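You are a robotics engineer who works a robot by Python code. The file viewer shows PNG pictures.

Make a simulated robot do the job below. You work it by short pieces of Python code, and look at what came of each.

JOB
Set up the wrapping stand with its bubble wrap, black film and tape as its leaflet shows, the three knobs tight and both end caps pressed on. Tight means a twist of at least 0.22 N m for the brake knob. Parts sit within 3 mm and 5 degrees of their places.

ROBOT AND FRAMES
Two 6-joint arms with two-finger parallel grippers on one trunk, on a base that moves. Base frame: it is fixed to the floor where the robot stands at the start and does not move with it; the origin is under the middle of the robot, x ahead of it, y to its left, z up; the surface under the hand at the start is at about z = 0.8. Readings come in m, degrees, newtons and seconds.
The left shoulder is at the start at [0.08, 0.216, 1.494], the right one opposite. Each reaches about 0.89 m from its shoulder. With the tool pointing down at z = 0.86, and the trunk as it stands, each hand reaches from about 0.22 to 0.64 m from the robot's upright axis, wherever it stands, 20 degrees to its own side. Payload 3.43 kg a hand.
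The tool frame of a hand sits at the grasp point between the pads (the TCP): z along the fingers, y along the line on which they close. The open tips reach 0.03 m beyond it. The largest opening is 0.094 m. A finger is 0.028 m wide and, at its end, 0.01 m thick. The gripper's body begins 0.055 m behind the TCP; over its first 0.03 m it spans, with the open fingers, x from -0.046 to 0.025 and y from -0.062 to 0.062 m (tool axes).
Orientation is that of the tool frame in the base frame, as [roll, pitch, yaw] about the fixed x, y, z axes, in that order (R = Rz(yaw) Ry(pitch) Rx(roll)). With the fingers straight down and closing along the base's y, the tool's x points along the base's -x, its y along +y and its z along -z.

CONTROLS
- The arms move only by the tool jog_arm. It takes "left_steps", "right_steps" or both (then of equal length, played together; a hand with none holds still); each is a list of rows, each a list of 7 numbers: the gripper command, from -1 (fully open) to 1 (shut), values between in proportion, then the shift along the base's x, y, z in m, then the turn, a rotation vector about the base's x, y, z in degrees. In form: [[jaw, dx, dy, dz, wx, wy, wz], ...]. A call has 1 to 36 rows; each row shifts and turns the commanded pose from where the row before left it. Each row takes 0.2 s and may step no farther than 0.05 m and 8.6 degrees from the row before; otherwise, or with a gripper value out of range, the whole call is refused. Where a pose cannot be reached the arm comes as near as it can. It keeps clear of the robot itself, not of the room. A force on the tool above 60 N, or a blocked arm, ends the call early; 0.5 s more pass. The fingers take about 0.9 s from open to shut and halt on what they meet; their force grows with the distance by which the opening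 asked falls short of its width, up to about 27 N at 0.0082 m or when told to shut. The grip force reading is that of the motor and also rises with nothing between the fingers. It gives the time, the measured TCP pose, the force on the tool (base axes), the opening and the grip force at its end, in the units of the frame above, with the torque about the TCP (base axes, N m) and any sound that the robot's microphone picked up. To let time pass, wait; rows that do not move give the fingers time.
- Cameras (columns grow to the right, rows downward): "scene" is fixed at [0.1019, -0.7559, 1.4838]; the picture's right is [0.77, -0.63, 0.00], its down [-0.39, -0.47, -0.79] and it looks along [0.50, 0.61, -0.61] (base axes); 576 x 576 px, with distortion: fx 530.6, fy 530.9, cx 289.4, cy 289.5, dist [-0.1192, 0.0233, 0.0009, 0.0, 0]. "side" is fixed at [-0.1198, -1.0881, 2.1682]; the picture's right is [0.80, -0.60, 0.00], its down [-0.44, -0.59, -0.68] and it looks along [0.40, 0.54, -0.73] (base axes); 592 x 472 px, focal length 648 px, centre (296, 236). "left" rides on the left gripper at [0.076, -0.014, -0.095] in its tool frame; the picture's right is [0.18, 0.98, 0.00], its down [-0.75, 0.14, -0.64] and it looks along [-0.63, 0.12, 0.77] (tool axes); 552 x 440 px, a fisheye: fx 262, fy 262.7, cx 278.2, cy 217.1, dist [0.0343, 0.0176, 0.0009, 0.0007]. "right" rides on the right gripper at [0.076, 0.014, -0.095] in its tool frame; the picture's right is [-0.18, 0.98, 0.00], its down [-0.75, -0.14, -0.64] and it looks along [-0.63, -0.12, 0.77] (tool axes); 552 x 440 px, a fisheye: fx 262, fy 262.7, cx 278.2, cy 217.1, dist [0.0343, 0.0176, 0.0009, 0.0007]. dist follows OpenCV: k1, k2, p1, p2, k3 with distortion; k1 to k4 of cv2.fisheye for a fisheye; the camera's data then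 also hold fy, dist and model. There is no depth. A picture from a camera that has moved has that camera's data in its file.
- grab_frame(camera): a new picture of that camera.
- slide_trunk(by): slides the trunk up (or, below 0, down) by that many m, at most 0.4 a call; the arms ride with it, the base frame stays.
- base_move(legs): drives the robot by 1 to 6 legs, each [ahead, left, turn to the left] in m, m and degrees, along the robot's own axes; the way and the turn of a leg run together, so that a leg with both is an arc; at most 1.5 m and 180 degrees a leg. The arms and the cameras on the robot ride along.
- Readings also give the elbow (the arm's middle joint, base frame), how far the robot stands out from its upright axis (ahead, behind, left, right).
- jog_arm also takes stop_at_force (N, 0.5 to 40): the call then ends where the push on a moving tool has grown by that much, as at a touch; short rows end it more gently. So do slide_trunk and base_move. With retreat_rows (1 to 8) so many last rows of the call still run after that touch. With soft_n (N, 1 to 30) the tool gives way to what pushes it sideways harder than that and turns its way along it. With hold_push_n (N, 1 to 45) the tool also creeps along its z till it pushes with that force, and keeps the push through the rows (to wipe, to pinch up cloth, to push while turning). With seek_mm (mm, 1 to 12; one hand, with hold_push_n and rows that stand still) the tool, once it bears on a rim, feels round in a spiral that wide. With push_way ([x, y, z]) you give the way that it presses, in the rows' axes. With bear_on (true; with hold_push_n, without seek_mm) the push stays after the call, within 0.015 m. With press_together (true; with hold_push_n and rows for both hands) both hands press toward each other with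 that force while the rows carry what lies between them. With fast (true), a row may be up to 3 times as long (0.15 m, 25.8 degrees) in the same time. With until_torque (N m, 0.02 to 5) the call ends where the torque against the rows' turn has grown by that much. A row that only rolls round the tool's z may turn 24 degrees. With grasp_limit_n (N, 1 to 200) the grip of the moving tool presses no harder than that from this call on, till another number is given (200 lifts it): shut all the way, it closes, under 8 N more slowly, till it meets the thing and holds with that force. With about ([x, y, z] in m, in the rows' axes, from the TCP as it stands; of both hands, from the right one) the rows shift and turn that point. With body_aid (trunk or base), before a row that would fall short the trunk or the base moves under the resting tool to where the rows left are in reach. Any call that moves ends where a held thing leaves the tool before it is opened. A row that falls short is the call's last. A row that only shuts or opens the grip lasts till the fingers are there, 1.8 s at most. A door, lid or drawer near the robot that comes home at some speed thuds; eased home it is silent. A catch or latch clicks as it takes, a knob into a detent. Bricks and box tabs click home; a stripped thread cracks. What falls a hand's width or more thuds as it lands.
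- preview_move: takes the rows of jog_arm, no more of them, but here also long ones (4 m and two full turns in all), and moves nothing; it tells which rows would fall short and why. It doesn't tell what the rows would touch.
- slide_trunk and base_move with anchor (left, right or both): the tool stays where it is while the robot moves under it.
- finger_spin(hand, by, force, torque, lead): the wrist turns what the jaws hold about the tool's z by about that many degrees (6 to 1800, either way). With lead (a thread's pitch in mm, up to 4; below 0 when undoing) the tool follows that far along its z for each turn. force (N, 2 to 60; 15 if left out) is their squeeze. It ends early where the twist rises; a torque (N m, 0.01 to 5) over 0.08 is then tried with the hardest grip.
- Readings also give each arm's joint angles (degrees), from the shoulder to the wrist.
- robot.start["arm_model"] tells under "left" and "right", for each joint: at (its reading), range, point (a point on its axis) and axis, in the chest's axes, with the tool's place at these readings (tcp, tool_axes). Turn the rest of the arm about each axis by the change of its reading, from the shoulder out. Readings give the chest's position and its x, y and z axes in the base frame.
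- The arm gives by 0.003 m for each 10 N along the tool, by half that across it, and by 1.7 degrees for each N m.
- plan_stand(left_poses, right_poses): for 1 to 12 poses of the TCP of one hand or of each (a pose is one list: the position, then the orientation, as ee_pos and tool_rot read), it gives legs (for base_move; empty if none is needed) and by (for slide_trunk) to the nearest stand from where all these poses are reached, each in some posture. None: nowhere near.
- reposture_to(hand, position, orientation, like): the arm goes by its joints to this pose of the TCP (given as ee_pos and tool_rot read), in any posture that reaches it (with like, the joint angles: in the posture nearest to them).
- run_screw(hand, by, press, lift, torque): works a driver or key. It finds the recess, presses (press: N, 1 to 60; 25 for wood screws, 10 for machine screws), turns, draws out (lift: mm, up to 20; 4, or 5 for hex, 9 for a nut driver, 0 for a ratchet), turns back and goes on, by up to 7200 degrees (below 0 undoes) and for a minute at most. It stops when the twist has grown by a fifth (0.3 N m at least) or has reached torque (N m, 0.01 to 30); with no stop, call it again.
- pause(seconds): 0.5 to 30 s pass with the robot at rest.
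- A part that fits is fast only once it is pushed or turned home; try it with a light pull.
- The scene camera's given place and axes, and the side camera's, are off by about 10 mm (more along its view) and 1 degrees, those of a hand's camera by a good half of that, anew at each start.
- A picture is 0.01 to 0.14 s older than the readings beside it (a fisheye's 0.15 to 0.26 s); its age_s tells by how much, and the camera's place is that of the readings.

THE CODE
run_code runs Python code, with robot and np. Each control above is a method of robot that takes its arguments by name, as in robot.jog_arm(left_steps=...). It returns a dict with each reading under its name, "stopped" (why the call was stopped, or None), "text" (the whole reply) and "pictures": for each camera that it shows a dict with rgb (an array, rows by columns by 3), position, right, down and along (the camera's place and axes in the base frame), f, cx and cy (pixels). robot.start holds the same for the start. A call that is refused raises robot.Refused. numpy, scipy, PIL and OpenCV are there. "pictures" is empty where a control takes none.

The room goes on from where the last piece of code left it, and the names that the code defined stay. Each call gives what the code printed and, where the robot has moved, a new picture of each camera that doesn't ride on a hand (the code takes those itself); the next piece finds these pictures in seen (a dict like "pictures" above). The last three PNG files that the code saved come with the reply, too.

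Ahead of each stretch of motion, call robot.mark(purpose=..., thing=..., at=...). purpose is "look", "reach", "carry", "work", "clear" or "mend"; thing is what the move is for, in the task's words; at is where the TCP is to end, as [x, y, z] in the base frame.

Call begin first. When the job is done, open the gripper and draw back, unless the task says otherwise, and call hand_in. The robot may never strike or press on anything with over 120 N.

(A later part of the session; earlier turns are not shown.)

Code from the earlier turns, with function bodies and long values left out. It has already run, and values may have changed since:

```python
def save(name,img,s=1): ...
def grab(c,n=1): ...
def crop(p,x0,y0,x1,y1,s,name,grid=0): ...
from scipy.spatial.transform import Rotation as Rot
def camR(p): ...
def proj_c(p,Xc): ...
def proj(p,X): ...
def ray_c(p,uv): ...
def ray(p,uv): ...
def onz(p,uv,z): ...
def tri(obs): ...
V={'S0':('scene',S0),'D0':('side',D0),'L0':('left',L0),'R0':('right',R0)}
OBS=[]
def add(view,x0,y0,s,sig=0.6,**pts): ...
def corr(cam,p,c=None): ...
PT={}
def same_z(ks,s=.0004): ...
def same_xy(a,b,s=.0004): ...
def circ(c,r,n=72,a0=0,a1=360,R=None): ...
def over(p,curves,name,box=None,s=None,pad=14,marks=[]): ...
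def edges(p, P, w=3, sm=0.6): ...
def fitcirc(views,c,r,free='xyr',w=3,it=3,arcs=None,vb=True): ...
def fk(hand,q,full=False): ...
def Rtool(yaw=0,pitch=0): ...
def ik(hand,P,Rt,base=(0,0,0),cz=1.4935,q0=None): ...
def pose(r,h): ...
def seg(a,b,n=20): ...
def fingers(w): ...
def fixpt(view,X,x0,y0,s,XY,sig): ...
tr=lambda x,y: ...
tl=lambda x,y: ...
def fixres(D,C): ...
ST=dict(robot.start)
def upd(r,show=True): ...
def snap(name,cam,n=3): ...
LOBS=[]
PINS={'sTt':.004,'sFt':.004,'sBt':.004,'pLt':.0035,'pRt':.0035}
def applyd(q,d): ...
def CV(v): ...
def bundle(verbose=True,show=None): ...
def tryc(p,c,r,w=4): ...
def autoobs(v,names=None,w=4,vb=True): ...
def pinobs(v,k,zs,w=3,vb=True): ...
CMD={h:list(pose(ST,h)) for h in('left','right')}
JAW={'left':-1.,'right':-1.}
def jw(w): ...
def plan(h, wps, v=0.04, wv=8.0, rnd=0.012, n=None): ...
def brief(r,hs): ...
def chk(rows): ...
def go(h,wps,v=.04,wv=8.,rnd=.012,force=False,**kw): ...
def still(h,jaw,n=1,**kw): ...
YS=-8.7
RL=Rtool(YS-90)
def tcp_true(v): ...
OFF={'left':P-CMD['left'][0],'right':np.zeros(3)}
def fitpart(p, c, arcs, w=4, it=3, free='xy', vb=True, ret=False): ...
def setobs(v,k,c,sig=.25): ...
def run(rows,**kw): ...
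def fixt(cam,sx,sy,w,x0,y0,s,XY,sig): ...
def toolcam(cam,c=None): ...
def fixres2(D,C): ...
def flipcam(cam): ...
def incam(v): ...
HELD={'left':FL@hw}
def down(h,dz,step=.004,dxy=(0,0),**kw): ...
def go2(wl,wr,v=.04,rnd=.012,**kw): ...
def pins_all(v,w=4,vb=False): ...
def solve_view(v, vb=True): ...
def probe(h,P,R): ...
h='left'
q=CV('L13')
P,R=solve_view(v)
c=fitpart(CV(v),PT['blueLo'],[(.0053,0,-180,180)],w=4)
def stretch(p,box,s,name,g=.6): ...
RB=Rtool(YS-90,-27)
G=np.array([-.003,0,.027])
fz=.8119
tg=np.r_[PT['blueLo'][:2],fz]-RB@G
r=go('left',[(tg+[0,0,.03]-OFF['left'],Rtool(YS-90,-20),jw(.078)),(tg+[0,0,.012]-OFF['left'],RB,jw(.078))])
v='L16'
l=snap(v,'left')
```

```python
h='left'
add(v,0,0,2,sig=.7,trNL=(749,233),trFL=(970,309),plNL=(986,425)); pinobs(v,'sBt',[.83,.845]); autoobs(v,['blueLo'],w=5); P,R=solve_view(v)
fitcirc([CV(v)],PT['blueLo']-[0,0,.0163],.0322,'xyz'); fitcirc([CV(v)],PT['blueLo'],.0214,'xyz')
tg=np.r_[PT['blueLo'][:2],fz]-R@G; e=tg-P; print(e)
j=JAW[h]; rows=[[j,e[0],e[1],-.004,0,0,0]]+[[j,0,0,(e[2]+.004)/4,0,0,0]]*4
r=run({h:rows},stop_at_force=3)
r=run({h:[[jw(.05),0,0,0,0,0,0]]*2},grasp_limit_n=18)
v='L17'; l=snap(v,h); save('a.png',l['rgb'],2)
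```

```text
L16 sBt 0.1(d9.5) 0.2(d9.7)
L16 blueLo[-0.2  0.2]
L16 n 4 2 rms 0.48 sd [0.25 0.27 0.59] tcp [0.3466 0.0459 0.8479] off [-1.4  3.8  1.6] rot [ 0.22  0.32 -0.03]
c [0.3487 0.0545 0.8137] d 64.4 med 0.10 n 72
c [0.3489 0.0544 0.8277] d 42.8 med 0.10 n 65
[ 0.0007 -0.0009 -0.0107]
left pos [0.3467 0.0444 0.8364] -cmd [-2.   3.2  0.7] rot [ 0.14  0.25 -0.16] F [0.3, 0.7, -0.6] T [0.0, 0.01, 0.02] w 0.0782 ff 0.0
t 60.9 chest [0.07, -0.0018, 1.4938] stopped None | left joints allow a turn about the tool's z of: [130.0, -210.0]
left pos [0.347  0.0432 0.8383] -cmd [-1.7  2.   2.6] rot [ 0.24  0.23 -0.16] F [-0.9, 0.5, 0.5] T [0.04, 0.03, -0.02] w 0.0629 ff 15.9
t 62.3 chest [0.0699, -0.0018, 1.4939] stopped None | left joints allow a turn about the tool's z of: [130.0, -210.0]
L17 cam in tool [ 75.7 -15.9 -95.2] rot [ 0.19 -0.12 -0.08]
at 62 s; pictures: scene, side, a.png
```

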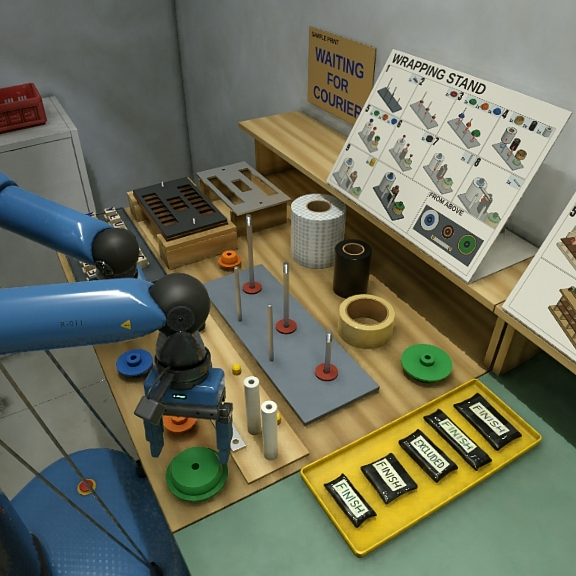

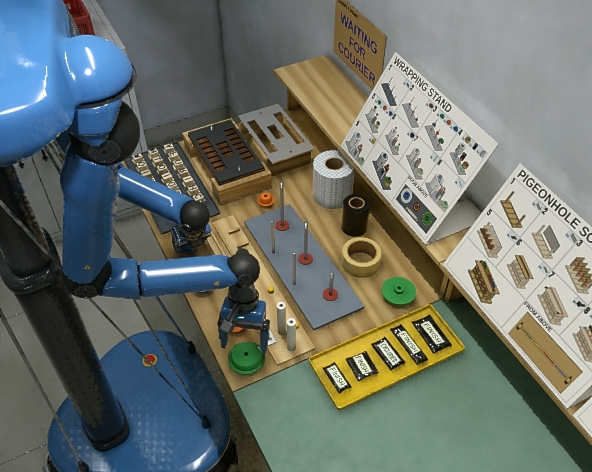

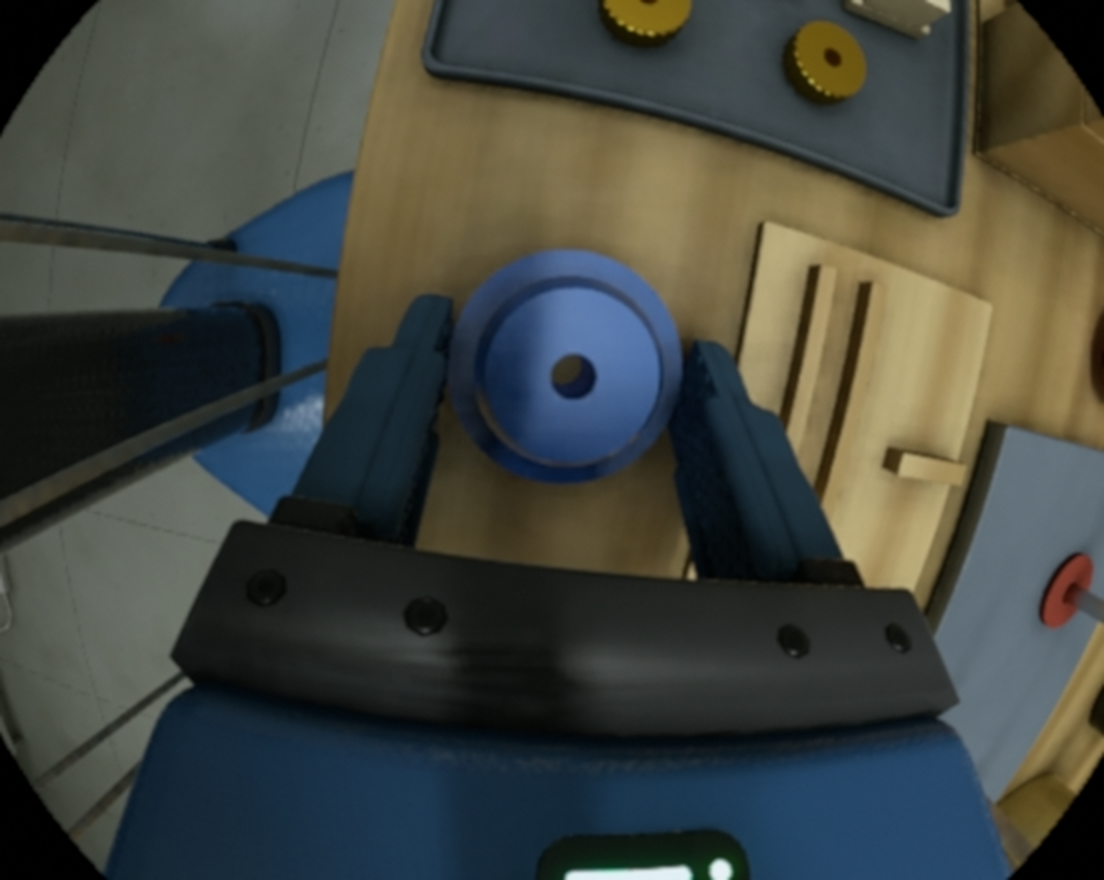

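```python
add(v,0,0,2,sig=.7,trNL=(764,221),trFL=(993,304),plNL=(1007,427)); P,R=solve_view(v)
ct=fitpart(CV(v),PT['blueLo'],[(.0053,0,-180,180)],w=3); cf=fitpart(CV(v),ct-[0,0,.016],[(.0322,0,-180,180)],w=3,free='xyz')
HT=R.T@(ct-P); HF=R.T@(cf-P); print(HT,HF)
tgt=PT['sBt']+[0,0,.027+.007]-R@HT
robot.mark(purpose='carry',thing='blue lower cone to the bubble wrap spindle',at=[.598,-.053,.89])
c0=CMD[h][0]
r=go(h,[(c0+[0.003,0,.06],RB),([.49,0.0,1.02],RB),(tgt-np.array([-.001,.002,.001]),RB)],rnd=.02,v=.035)
v='L18'; l=snap(v,h); over(l,[seg(PT[k[:2]+'b'],PT[k],30) for k in PINS],'a.png',box=(0,0,552,330),s=2)
```

```text
L17 n 3 0 rms 0.40 sd [0.53 0.41 0.64] tcp [0.3468 0.0436 0.8372] off [-2.   2.4  1.5] rot [0.15 0.41 0.02]
c [0.3481 0.0542 0.8297] med 0.29 n 90
c [0.3481 0.0542 0.8139] med 0.11 n 89
[ 0.0061 -0.0002  0.0115] [-0.0011 -0.0001  0.0256]
NOT RUN: left hand would fall short: row 6, 7, 8 (row 6: joint 5 at its end (1 is at the shoulder); short by 0.012 m and 0.0 degrees; another posture of the arm reaches the last pose; with body_aid the robot looks for a place from which the rows are in reach)
L18 cam in tool [ 75.7 -15.9 -95.2] rot [ 0.19 -0.12 -0.08]
a.png box (0, 0, 552, 330) s 2
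at 62 s; pictures: scene, side, a.png
```

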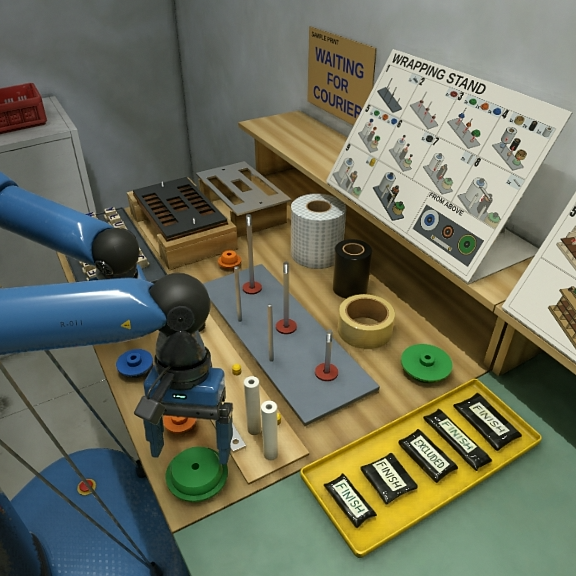

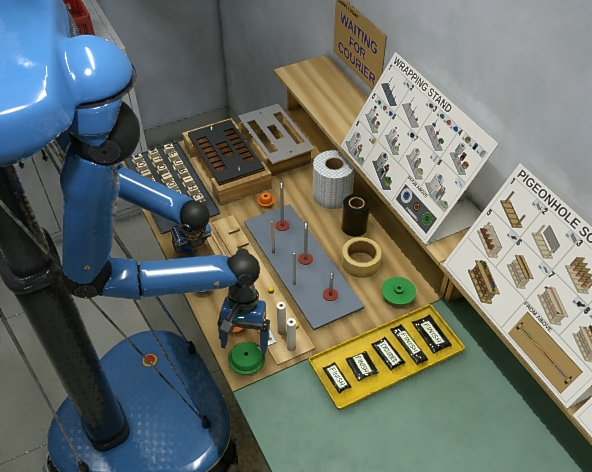

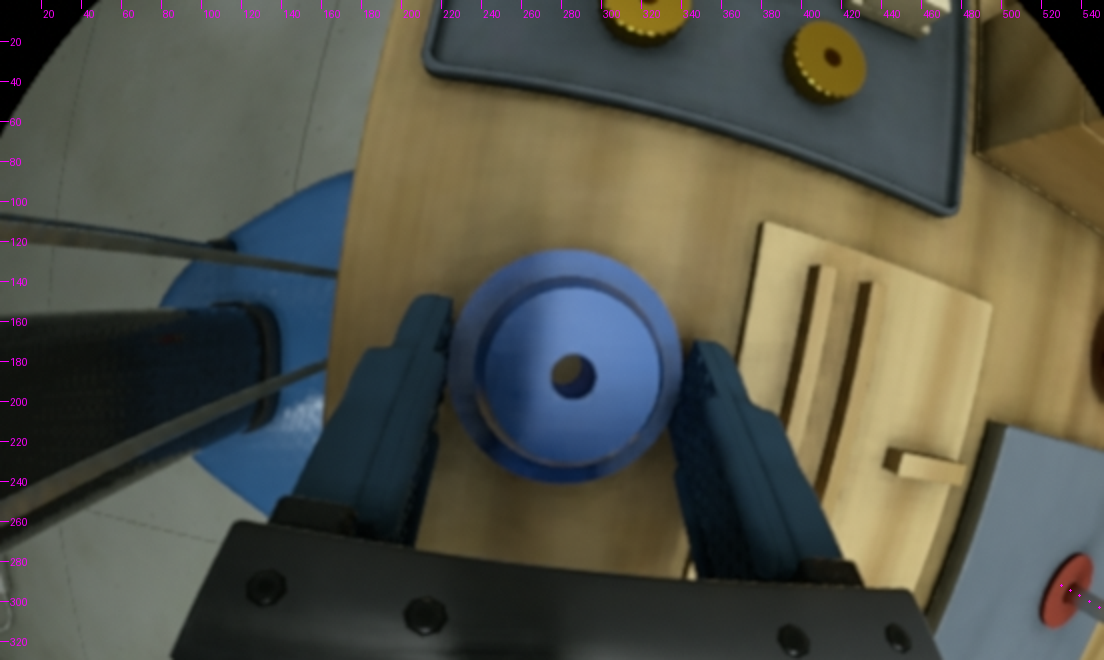

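```python
V.pop('L18')
T=tgt-np.array([-.001,.002,.001]); print(T)
for mid in ([[.47,.04,.95],[.575,.015,1.025]],[[.49,.05,.95],[.595,.015,1.025]],[[.51,.06,.95],[.61,.015,1.025]]):
    wps=[(c0+[0.01,0,.05],RB)]+[(m,RB) for m in mid]+[(T,RB)]
    t=chk({h:plan(h,wps,.035,8,.012)}); print(mid,t)
    if 'fall short' not in t: break
else: wps=None
if wps:
    r=go(h,wps,v=.035)
    v='L18'; l=snap(v,h); over(l,[seg(PT[k[:2]+'b'],PT[k],30) for k in PINS],'a.png',box=(0,0,552,330),s=2)
```

```text
[ 0.5985 -0.0556  1.0265]
[[0.47, 0.04, 0.95], [0.575, 0.015, 1.025]] every row is in reach
left pos [ 0.5966 -0.0536  1.0291] -cmd [-1.9  2.   2.6] rot [ 0.14  0.25 -0.16] F [0.5, -0.9, -0.1] T [-0.02, 0.0, -0.01] w 0.0629 ff 15.4
t 65.6 chest [0.0701, -0.0015, 1.4938] stopped None | left joints allow a turn about the tool's z of: [100.0, -230.0]
L18 cam in tool [ 76.6 -15.6 -94.4] rot [0.15 0.04 0.04]
a.png box (0, 0, 552, 330) s 2
at 66 s; pictures: scene, side, a.png
```

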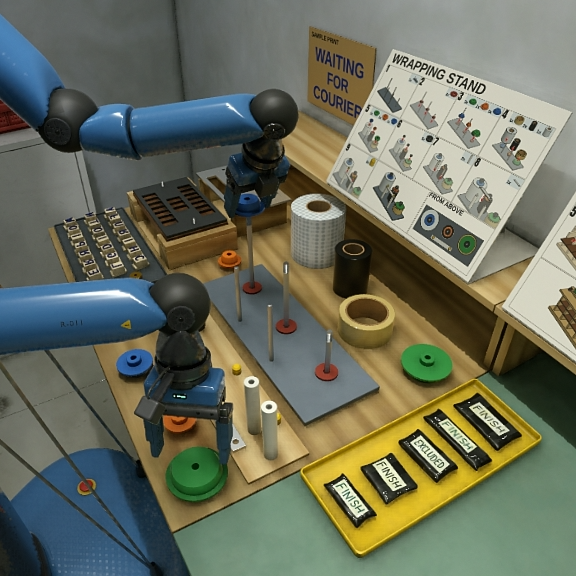

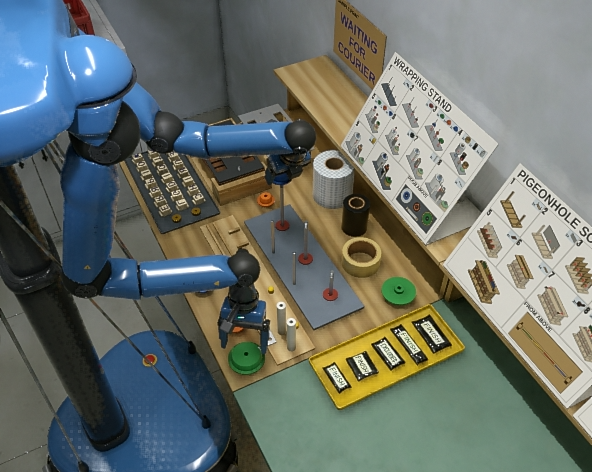

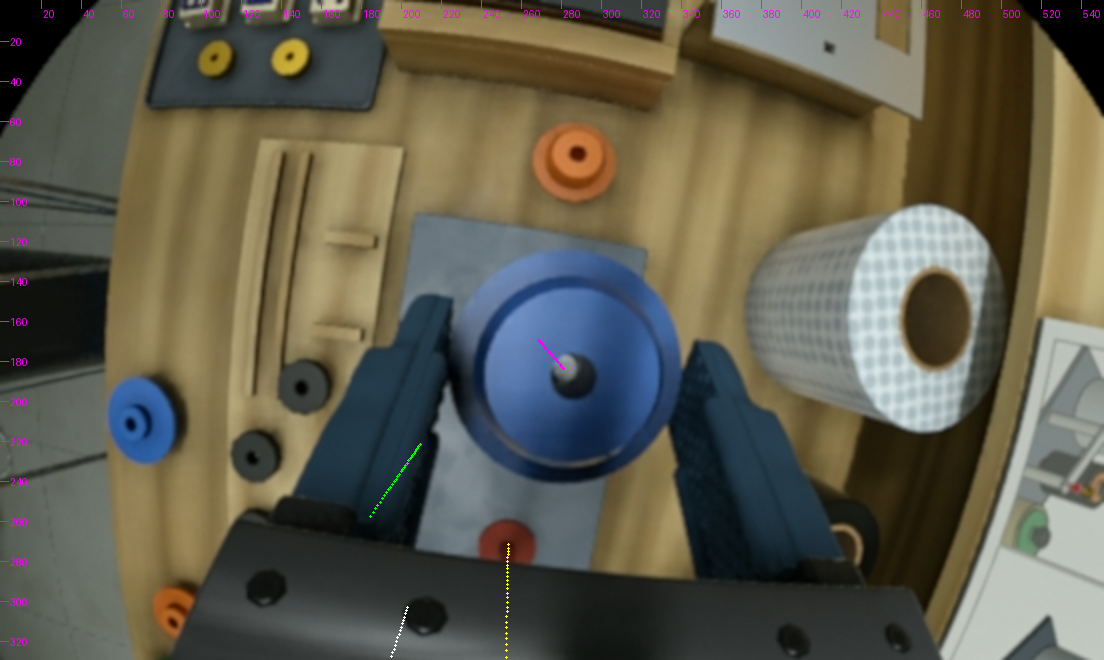

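```python
autoobs(v,['kA','kB','blueUp','orLo','bub'],w=4)
add(v,0,0,2,sig=.7,trNL=(260,139),trFL=(403,147),plNL=(416,213),plFL=(647,248))
P,R=solve_view(v)
ct=fitpart(CV(v),P+R@HT,[(.0053,0,-180,180)],w=2); cf=fitpart(CV(v),P+R@HF,[(.0322,0,-180,180)],w=3,free='xyz')
print('top',ct,'flange',cf,'pin',PT['sBt'])
tp,rr=fitcirc([CV(v)],PT['sBt'],.0041,'xy',w=1.5)
over(CV(v),[circ(PT['sBt'],.0041),circ(ct,.0053),circ(cf-[0,0,.011],.0053)],'a.png',pad=12)
```

```text
L18 kA[-0.2  0.2] blueUp[-0.3  0.6] orLo[ 0.3 -0.3]
L18 n 7 0 rms 0.50 sd [0.48 0.5  0.45] tcp [ 0.5968 -0.0521  1.028 ] off [-1.7  3.5  1.5] rot [ 0.2   0.38 -0.04]
c [ 0.5982 -0.0416  1.0205] med 0.30 n 90
c [ 0.5981 -0.0415  1.004 ] med 0.11 n 87
top [ 0.5982 -0.0416  1.0205] flange [ 0.5981 -0.0415  1.004 ] pin [ 0.5988 -0.043   0.986 ]
c [ 0.5989 -0.0431  0.986 ] d 8.2 med 0.20 n 60
a.png box (260, 161, 309, 211) s 14
at 66 s; pictures: a.png
```

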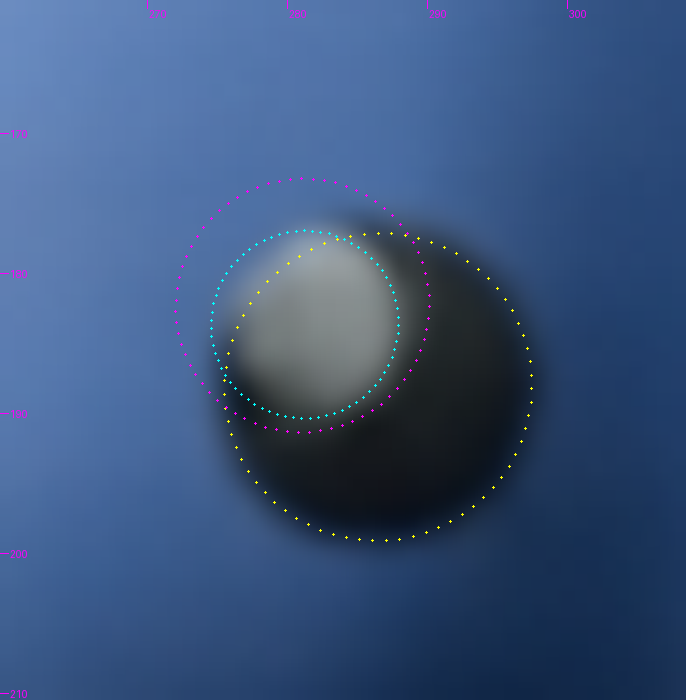

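```python
e=PT['sBt']-cf; j=JAW[h]
rows=[[j,e[0],e[1],-.002,0,0,0],[j,0,0,-.003,0,0,0],[j,0,0,-.003,0,0,0],[j,0,0,-.003,0,0,0]]+[[j,0,0,-.005,0,0,0]]*9
r=run({h:rows},stop_at_force=6)
v='L19'; l=snap(v,h); save('a.png',l['rgb'],2)
```

```text
left pos [ 0.597  -0.0557  1.003 ] -cmd [-2.2  1.4  1.5] rot [ 0.25  0.32 -0.12] F [-0.4, 0.7, -0.6] T [0.03, -0.02, 0.03] w 0.0629 ff 16.3
t 67.8 chest [0.069, -0.001, 1.4943] stopped stopped in row 9 (left hand): the force on the tool changed by as much as was asked; the commanded pose now lies on the row's line, as far along as the tool got | left joints allow a turn about the tool's z of: [110.0, -230.0] / stopped in row 9 (left hand): the force on the tool changed by as much as was asked; the commanded pose now lies on the row's line, as far along as the tool got
L19 cam in tool [ 77.6 -15.2 -94.4] rot [ 0.26 -0.07 -0.07]
at 68 s; pictures: scene, side, a.png
```

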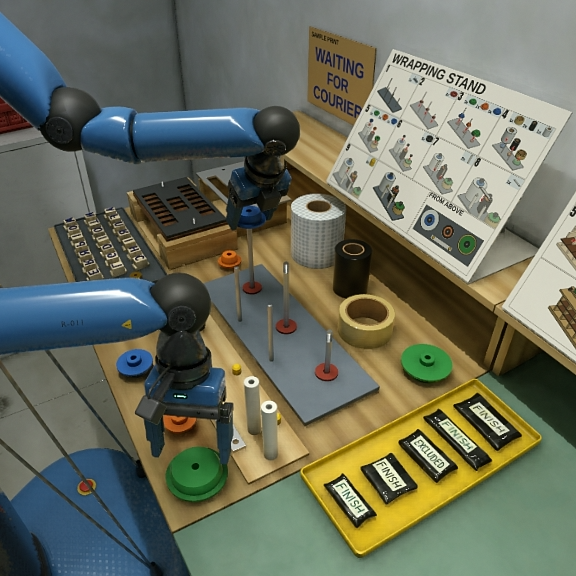

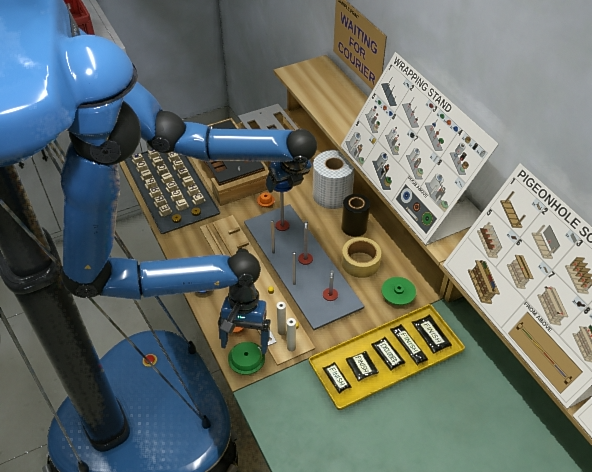

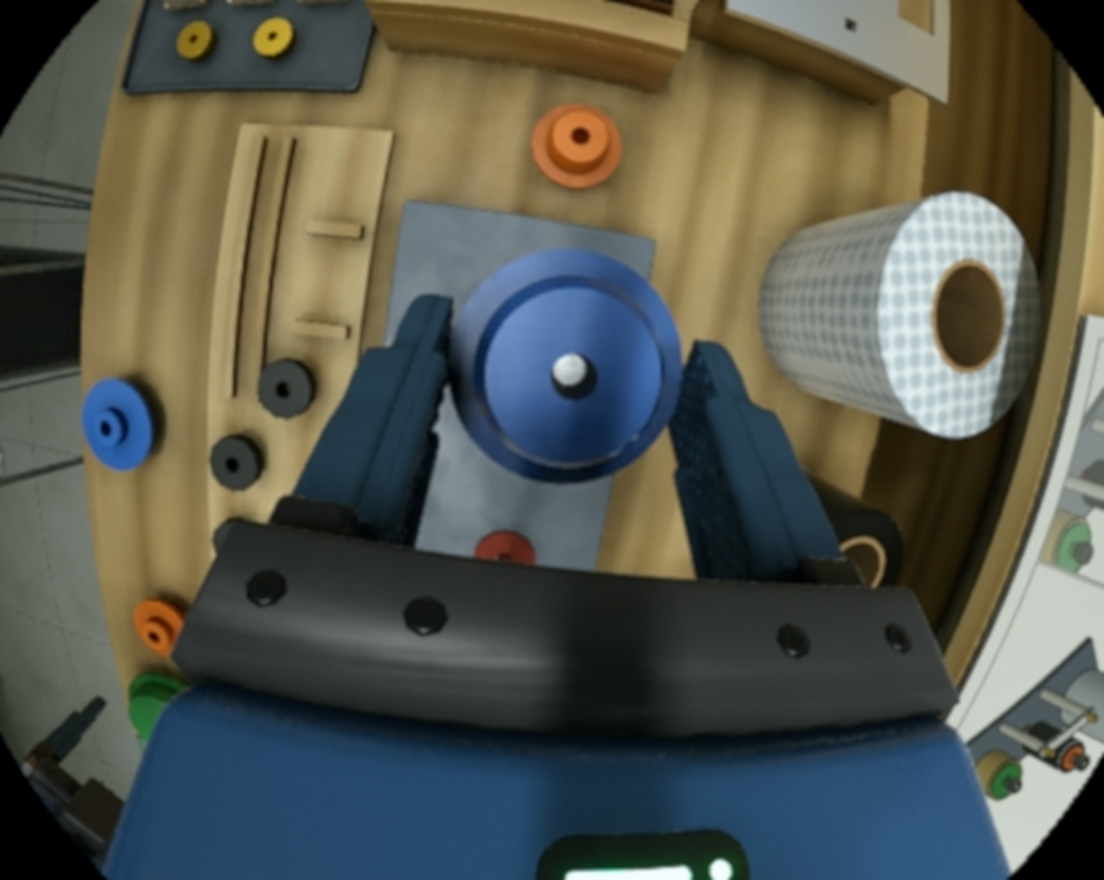

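```python
autoobs(v,['kA','kB','blueUp','orLo','bub','orUp'],w=4)
add(v,0,0,2,sig=.7,trNL=(241,124),trFL=(394,130),plNL=(406,201),plFL=(655,240))
P,R=solve_view(v)
ct=fitpart(CV(v),P+R@HT,[(.0214,0,-180,180)],w=2); ch=fitpart(CV(v),P+R@HT,[(.0055,0,90,270)],w=2); cf=fitpart(CV(v),P+R@HF,[(.0322,0,-180,180)],w=3,free='xyz')
tp,rr=fitcirc([CV(v)],PT['sBt'],.0041,'xyr',w=2)
print('top',ct,ch,'flange',cf,'pin',PT['sBt'],tp-cf)
over(CV(v),[circ(tp,.0041),circ(ct,.0055)],'a.png',pad=12)
```

```text
L19 kA[-1.1  0.9] kB[-1.2  0.8] blueUp[-1.5  0.7] orLo[-1.1  1. ] orUp[-1.4  0. ]
L19 n 9 0 rms 0.40 sd [0.5  0.49 0.38] tcp [ 0.5984 -0.0544  1.0023] off [-0.9  2.7  0.9] rot [0.18 0.44 0.03]
c [ 0.5998 -0.044   0.9948] med 0.10 n 79
c [ 0.5999 -0.0439  0.9948] med 0.09 n 45
c [ 0.5997 -0.0437  0.9791] med 0.11 n 87
c [ 0.5996 -0.043   0.986 ] d 8.1 med 0.11 n 72
top [ 0.5998 -0.044   0.9948] [ 0.5999 -0.0439  0.9948] flange [ 0.5997 -0.0437  0.9791] pin [ 0.5988 -0.043   0.986 ] [-0.0001  0.0006  0.0069]
a.png box (263, 164, 309, 211) s 14
at 68 s; pictures: a.png
```

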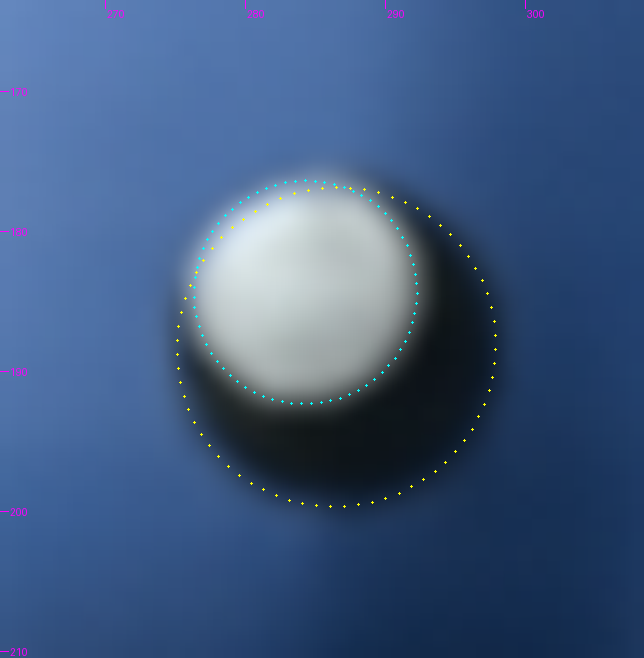

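```python
j=JAW[h]; dz=P[2]-.891; n=int(np.ceil(dz/.005))
rows=[[j,-.0001,.0007,0,0,0,0]]+[[j,0,0,-dz/n,0,0,0]]*n
r=run({h:rows},stop_at_force=7)
v='L20'; l=snap(v,h); save('a.png',l['rgb'],2)
```

```text
left pos [ 0.5975 -0.0532  0.8935] -cmd [-1.6  3.2  3.4] rot [0.14 0.25 0.04] F [-0.5, -0.1, 0.9] T [0.0, 0.0, -0.04] w 0.0629 ff 16.0
t 73.0 chest [0.0696, -0.002, 1.4933] stopped None | left joints allow a turn about the tool's z of: [120.0, -220.0]
L20 cam in tool [ 75.3 -15.8 -94.8] rot [ 0.03 -0.05  0.1 ]
at 73 s; pictures: scene, side, a.png
```

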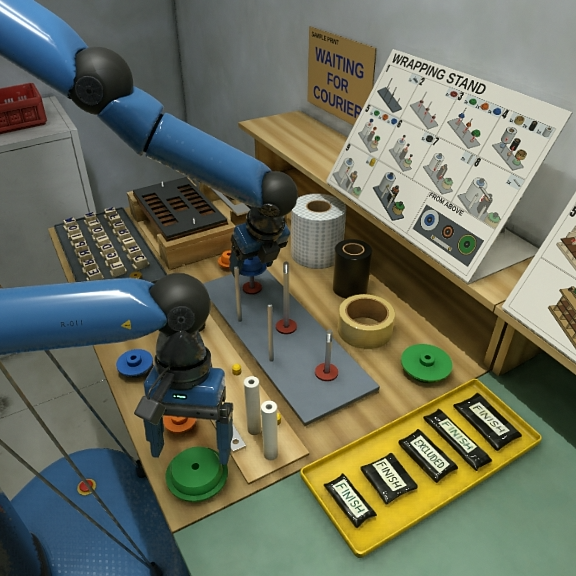

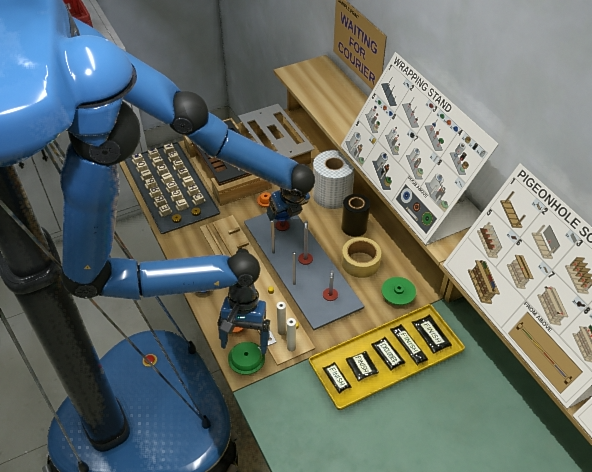

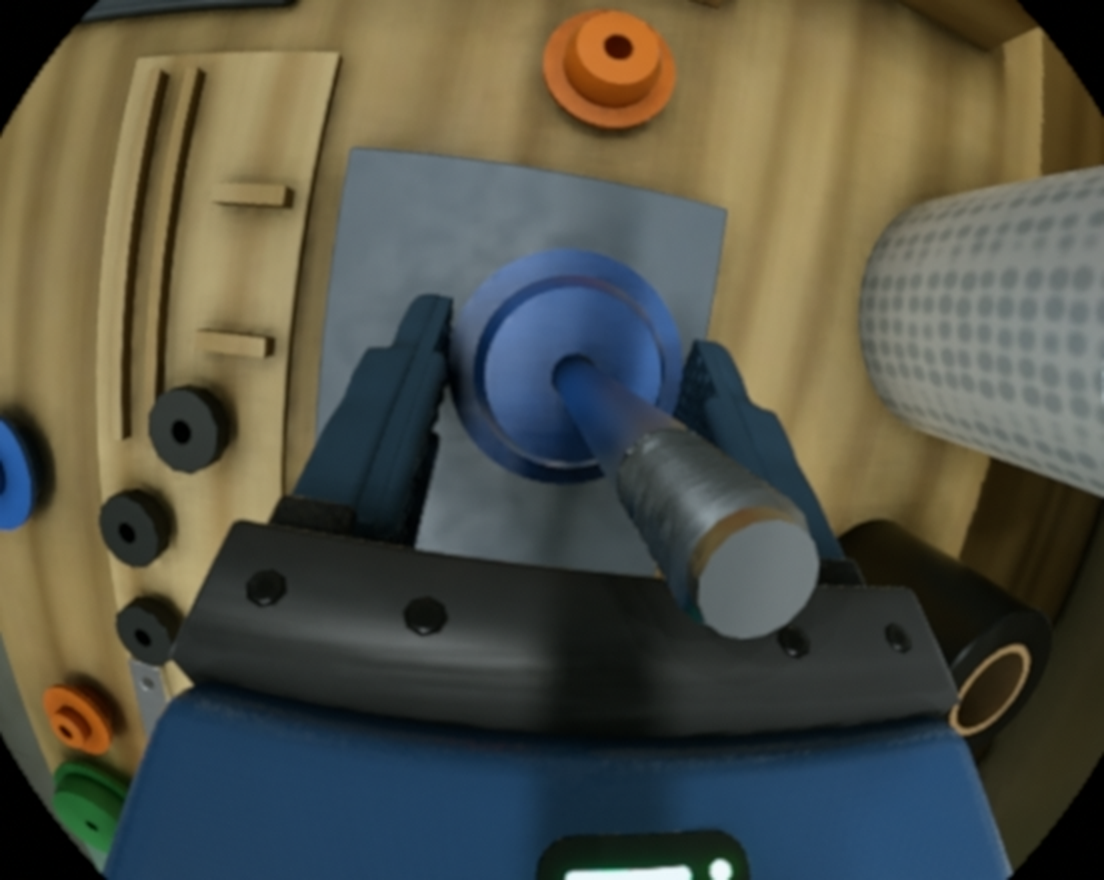

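```python
robot.mark(purpose='clear',thing='blue lower cone',at=[.6,-.053,1.03])
r=run({h:[[jw(.070),0,0,0,0,0,0],[jw(.074),0,0,0,0,0,0]]})
v='L21'; l=snap(v,h); save('a.png',l['rgb'],2)
def probe(h,P,R,z0=1.03):
    d=np.array(P)-OFF[h]-CMD[h][0]; w=np.degrees(Rot.from_matrix(R@CMD[h][1].T).as_rotvec())
    up=[JAW[h],0,0,max(0,z0-CMD[h][0][2]),0,0,0]; d[2]-=up[3]
    return robot.preview_move(**{h+'_steps':[up,[JAW[h],*d,*w]]})['text'][:130]
for yaw,p in((-98.7,0),(-98.7,6),(-98.7,10),(-50,5)):
    print(yaw,p,probe('left',[.578,-.182,.905],Rtool(yaw,p)),'|',probe('left',[.62,.072,.835],Rtool(-98.7,p)))
```

```text
left pos [ 0.5976 -0.053   0.8936] -cmd [-1.5  3.4  3.5] rot [ 0.04  0.26 -0.06] F [-0.5, -0.3, -0.3] T [0.02, 0.02, 0.0] w 0.0741 ff 0.1
t 74.5 chest [0.0694, -0.0017, 1.4931] stopped None | left joints allow a turn about the tool's z of: [120.0, -220.0]
L21 cam in tool [ 75.2 -15.8 -94.9] rot [ 0.08 -0.02 -0.01]
-98.7 0 every row is in reach | every row is in reach
-98.7 6 every row is in reach | every row is in reach
-98.7 10 every row is in reach | every row is in reach
-50 5 every row is in reach | every row is in reach
at 75 s; pictures: scene, side, a.png
```

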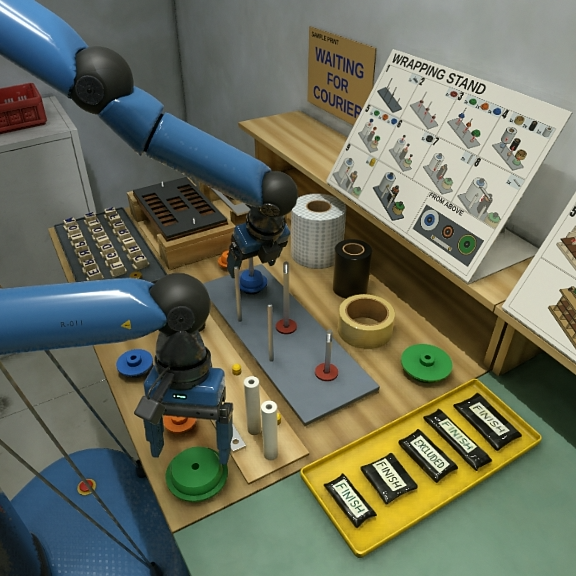

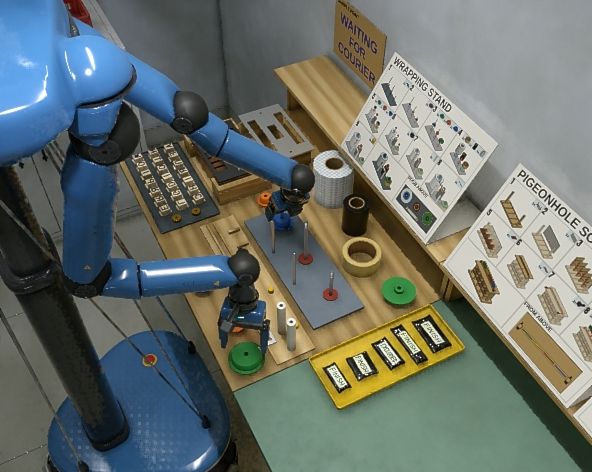

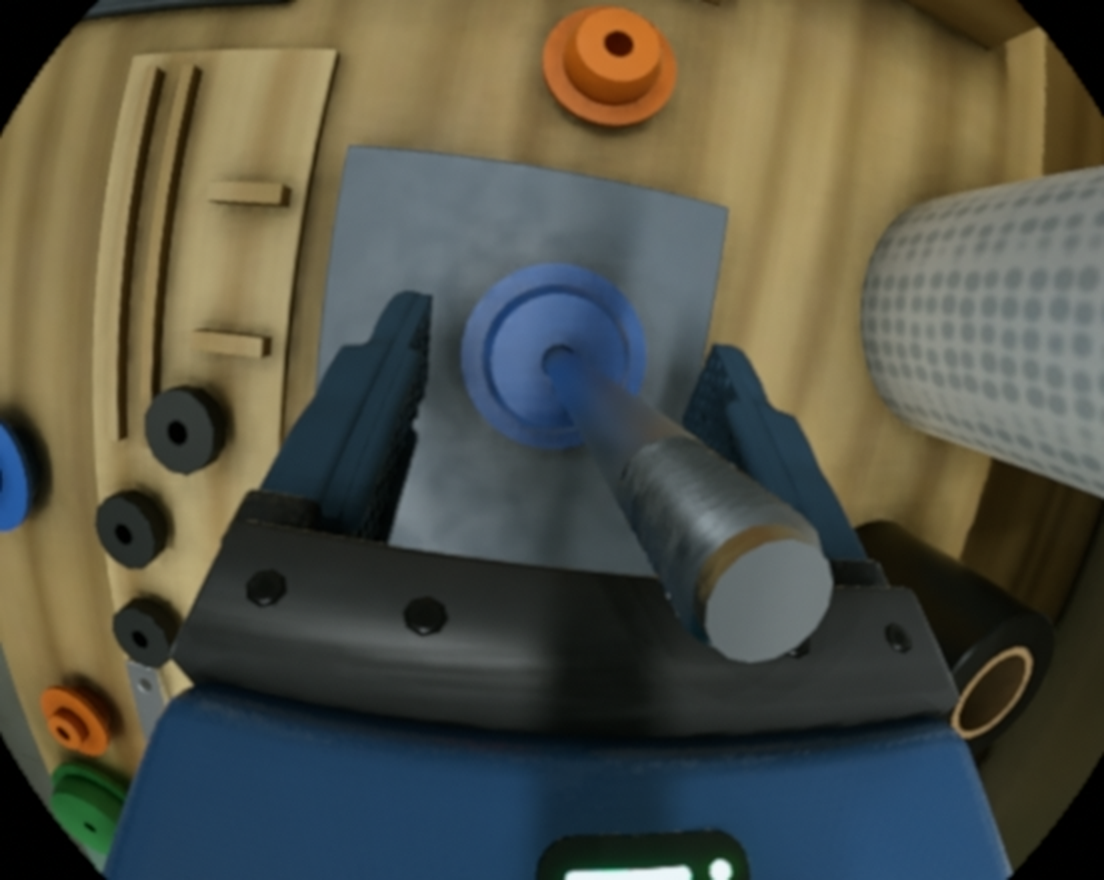

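```python
autoobs(v,['kA','kB','kC','orLo','orUp'],w=4); add(v,0,0,2,sig=.7,trNL=(133,57),trFL=(337,49),plNL=(350,146),plFL=(728,209)); P,R=solve_view(v)
print('blue flange',fitpart(CV(v),np.r_[PT['sBt'][:2],.8265],[(.0322,0,-180,180)],free='xyz'))
RO=Rtool(YS-90,5); GO=np.array([0,0,.026])
tg=np.r_[PT['orLo'][:2],fz]-RO@GO
robot.mark(purpose='reach',thing='orange lower cone',at=tg.tolist())
c0=CMD[h][0]
r=go(h,[(c0+[0,0,.09],RB),([.609,0.02,.985],Rtool(YS-90,-15),jw(.068)),(tg+[0,0,.09]-OFF[h],RO,jw(.066)),(tg+[0,0,.022]-OFF[h],RO,jw(.066))])
v='L22'; l=snap(v,h); save('a.png',l['rgb'],2)
```

```text
L21 kA[0.2 0.4] kB[0.1 0.4] kC[-0.1  0.4] orLo[-0.3 -0.2] orUp[-0.1  0.4]
L21 n 9 0 rms 0.50 sd [0.31 0.32 0.23] tcp [ 0.5977 -0.0532  0.893 ] off [-1.4  3.2  2.9] rot [0.07 0.31 0.02]
c [ 0.5987 -0.0427  0.8301] med 0.10 n 78
blue flange [ 0.5987 -0.0427  0.8301]
left pos [0.6202 0.0738 0.8619] -cmd [-1.6  2.8  5. ] rot [-0.07  0.21 -0.12] F [0.7, 0.6, 0.8] T [-0.01, 0.01, -0.03] w 0.066 ff 0.1
t 77.3 chest [0.0687, -0.0011, 1.493] stopped None | left joints allow a turn about the tool's z of: [80.0, -250.0]
L22 cam in tool [ 76.5 -15.4 -94.8] rot [ 0.08 -0.03  0.02]
at 77 s; pictures: scene, side, a.png
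```

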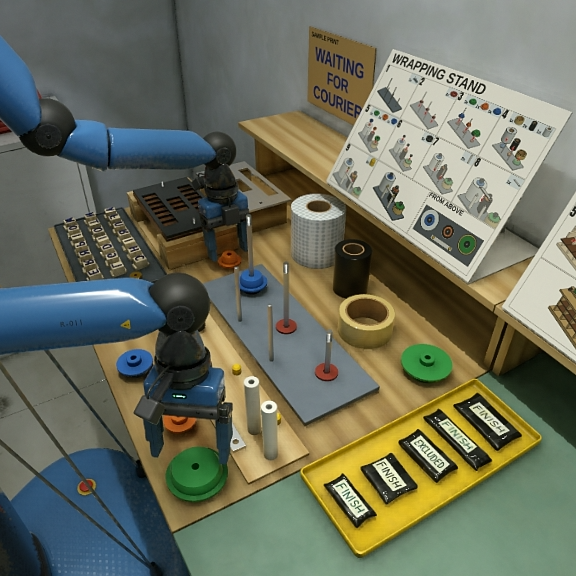

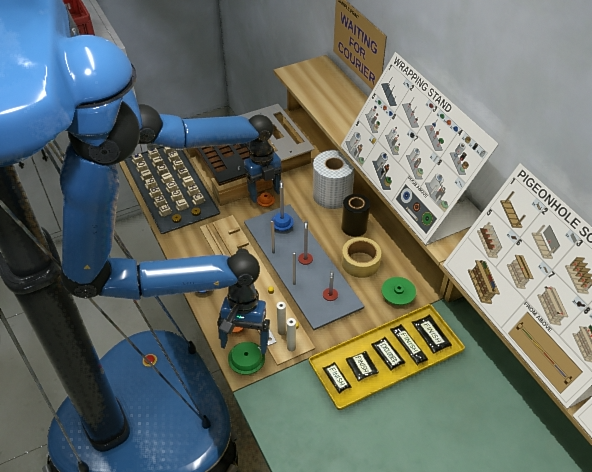

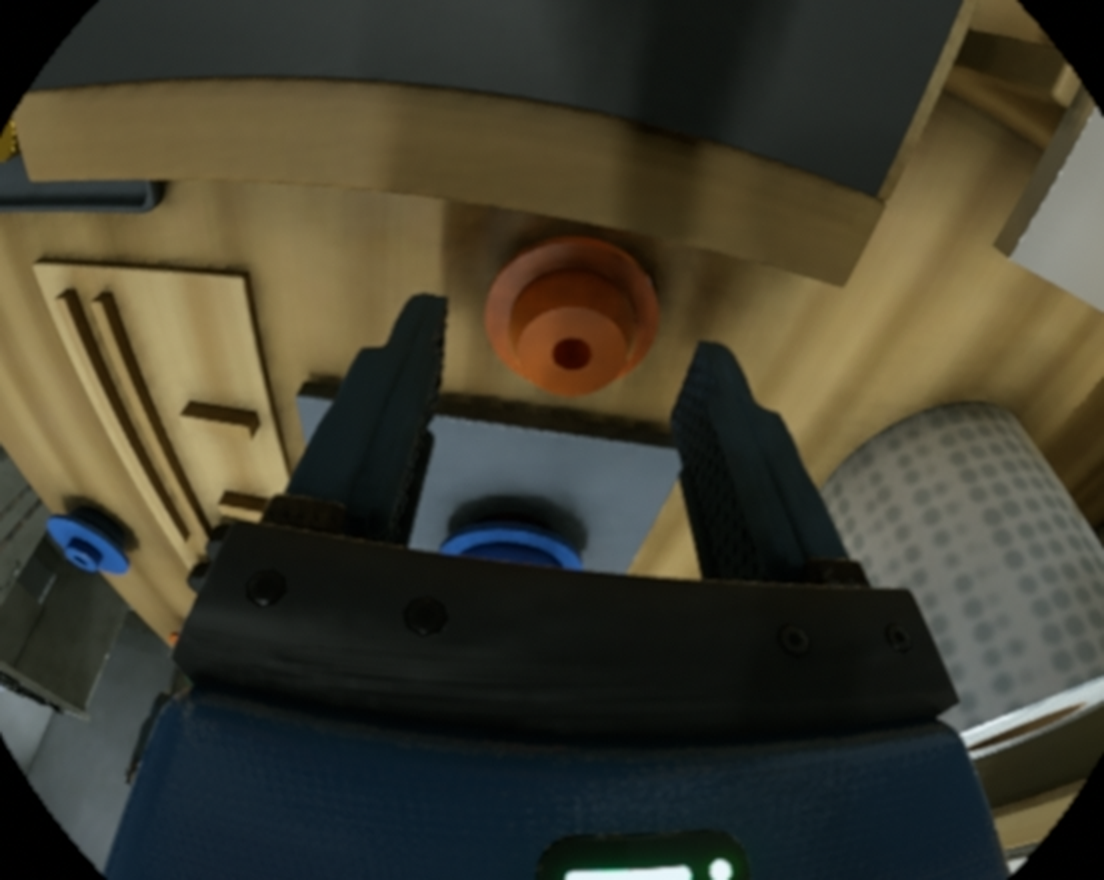

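```python
autoobs(v,['orLo','blueUp'],w=5); add(v,0,0,2,sig=.7,trNL=(33,264),trFL=(244,277),plNL=(297,394)); P,R=solve_view(v)
tg=np.r_[PT['orLo'][:2],fz]-R@GO; e=tg-P; print(e)
j=JAW[h]; rows=[[j,e[0],e[1],-.005,0,0,0]]+[[j,0,0,(e[2]+.005)/5,0,0,0]]*5
r=run({h:rows},stop_at_force=3)
assert not r['stopped']
r=run({h:[[jw(.038),0,0,0,0,0,0]]*2},grasp_limit_n=18)
v='L23'; l=snap(v,h); save('a.png',l['rgb'],2)
```

```text
L22 orLo[1.  0.3]
L22 n 4 0 rms 0.82 sd [0.28 0.39 0.44] tcp [0.6196 0.0739 0.8607] off [-2.1  2.9  3.8] rot [-0.11  0.3  -0.14]
[ 0.0009  0.0003 -0.0229]
left pos [0.6205 0.0752 0.8376] -cmd [-2.1  3.9  3.6] rot [ 0.03  0.2  -0.12] F [-0.6, -0.4, -0.3] T [0.01, 0.0, -0.01] w 0.066 ff 0.0
t 79.0 chest [0.0691, -0.0014, 1.493] stopped None | left joints allow a turn about the tool's z of: [80.0, -250.0]
left pos [0.621  0.0749 0.838 ] -cmd [-1.6  3.6  4. ] rot [ 0.03  0.2  -0.12] F [-0.5, 0.2, 1.2] T [-0.03, 0.01, 0.01] w 0.051 ff 15.5
t 80.4 chest [0.0689, -0.0013, 1.493] stopped None | left joints allow a turn about the tool's z of: [80.0, -250.0]
L23 cam in tool [ 76.5 -15.9 -94.1] rot [ 0.22  0.05 -0.02]
at 80 s; pictures: scene, side, a.png
```

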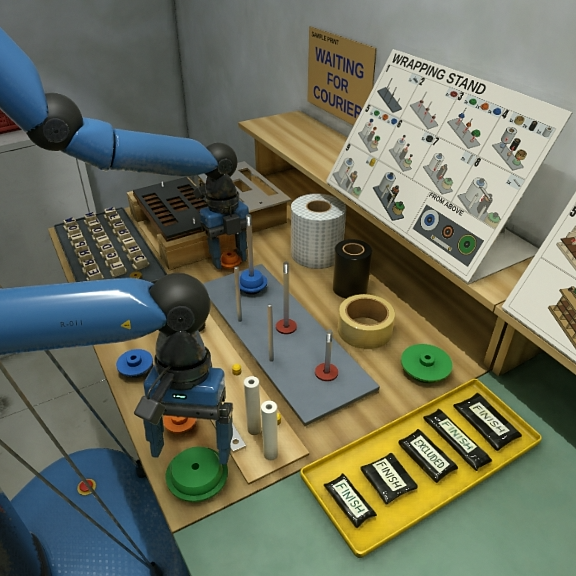

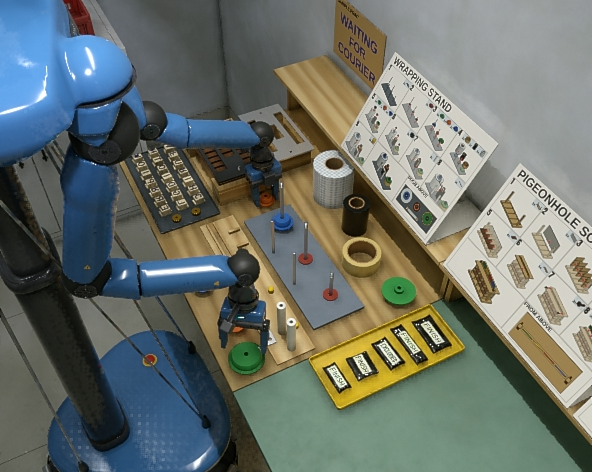

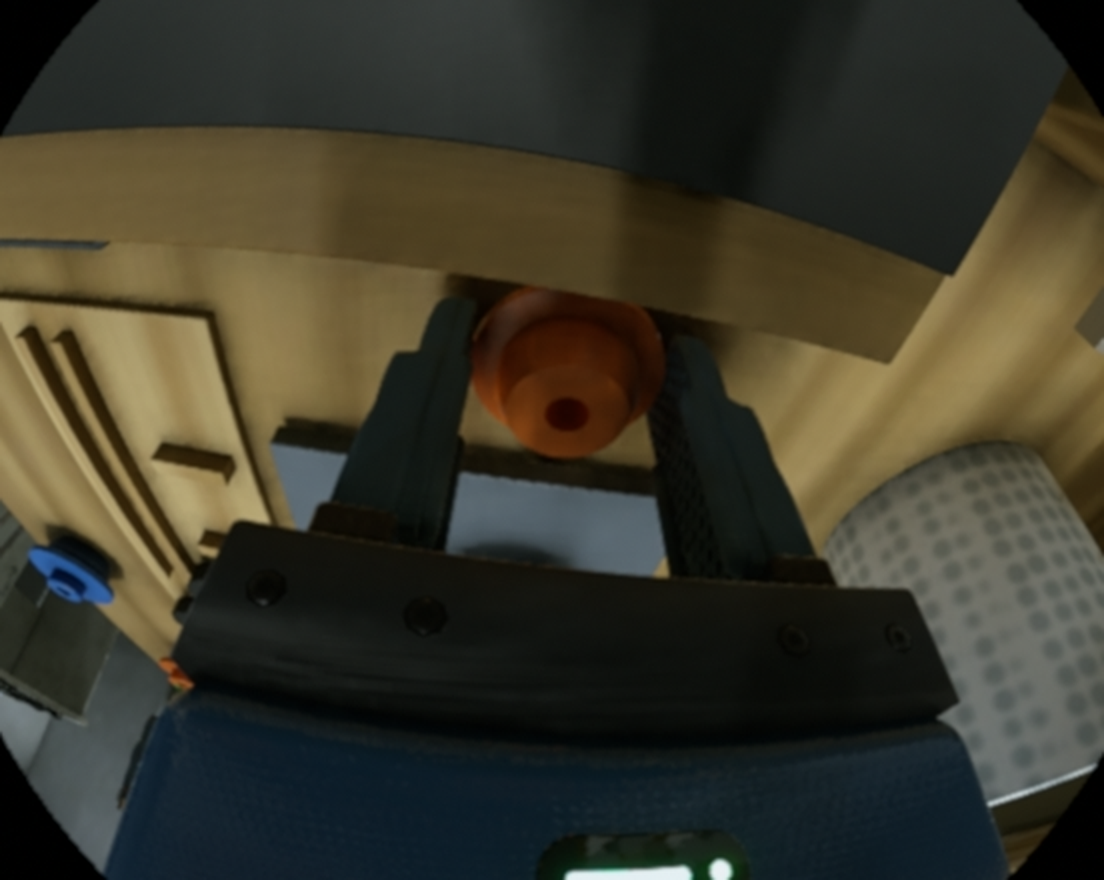

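```python
add(v,0,0,2,sig=.8,trFL=(208,316),plNL=(272,443)); autoobs(v,['blueUp'],w=5); P,R=solve_view(v)
ct=fitpart(CV(v),PT['orLo'],[(.0054,0,-180,180)],w=3); HT=R.T@(ct-P); print(HT)
OBS[:]=[o for o in OBS if not(o[1]=='orLo' and o[0]=='L23')]
tgt=PT['sFt']+[0,0,.030+.007]-R@HT
robot.mark(purpose='carry',thing='orange lower cone to the film spindle',at=[.578,-.18,.907])
c0=CMD[h][0]; o=np.array([-.0015,.003,.003])
r=go(h,[(c0+[0,0,.10],RO),([.612,.035,1.042],RO),([.592,-.09,1.042],RO),(tgt+[0,0,.012]-o,RO),(tgt-o,RO)],v=.04,rnd=.012)
v='L24'; l=snap(v,h); over(l,[seg(PT[k[:2]+'b'],PT[k],30) for k in PINS],'a.png',box=(0,0,552,330),s=2)
```

```text
L23 
L23 n 2 0 rms 1.19 sd [0.65 0.77 0.75] tcp [0.6203 0.0745 0.837 ] off [-2.4  3.3  3. ] rot [ 0.08  0.45 -0.1 ]
c [0.6195 0.0717 0.83  ] med 0.11 n 90
[-0.0023 -0.0003  0.0072]
left pos [ 0.58   -0.1793  1.0062] -cmd [-0.1  3.   5.1] rot [ 0.11  0.08 -0.11] F [0.3, 0.3, -0.2] T [-0.02, 0.01, -0.04] w 0.051 ff 15.9
t 83.6 chest [0.069, -0.001, 1.4931] stopped None | left joints allow a turn about the tool's z of: [110.0, -230.0]
L24 cam in tool [ 75.1 -15.4 -93.8] rot [-0.02 -0.04  0.01]
a.png box (0, 0, 552, 330) s 2
at 84 s; pictures: scene, side, a.png
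```

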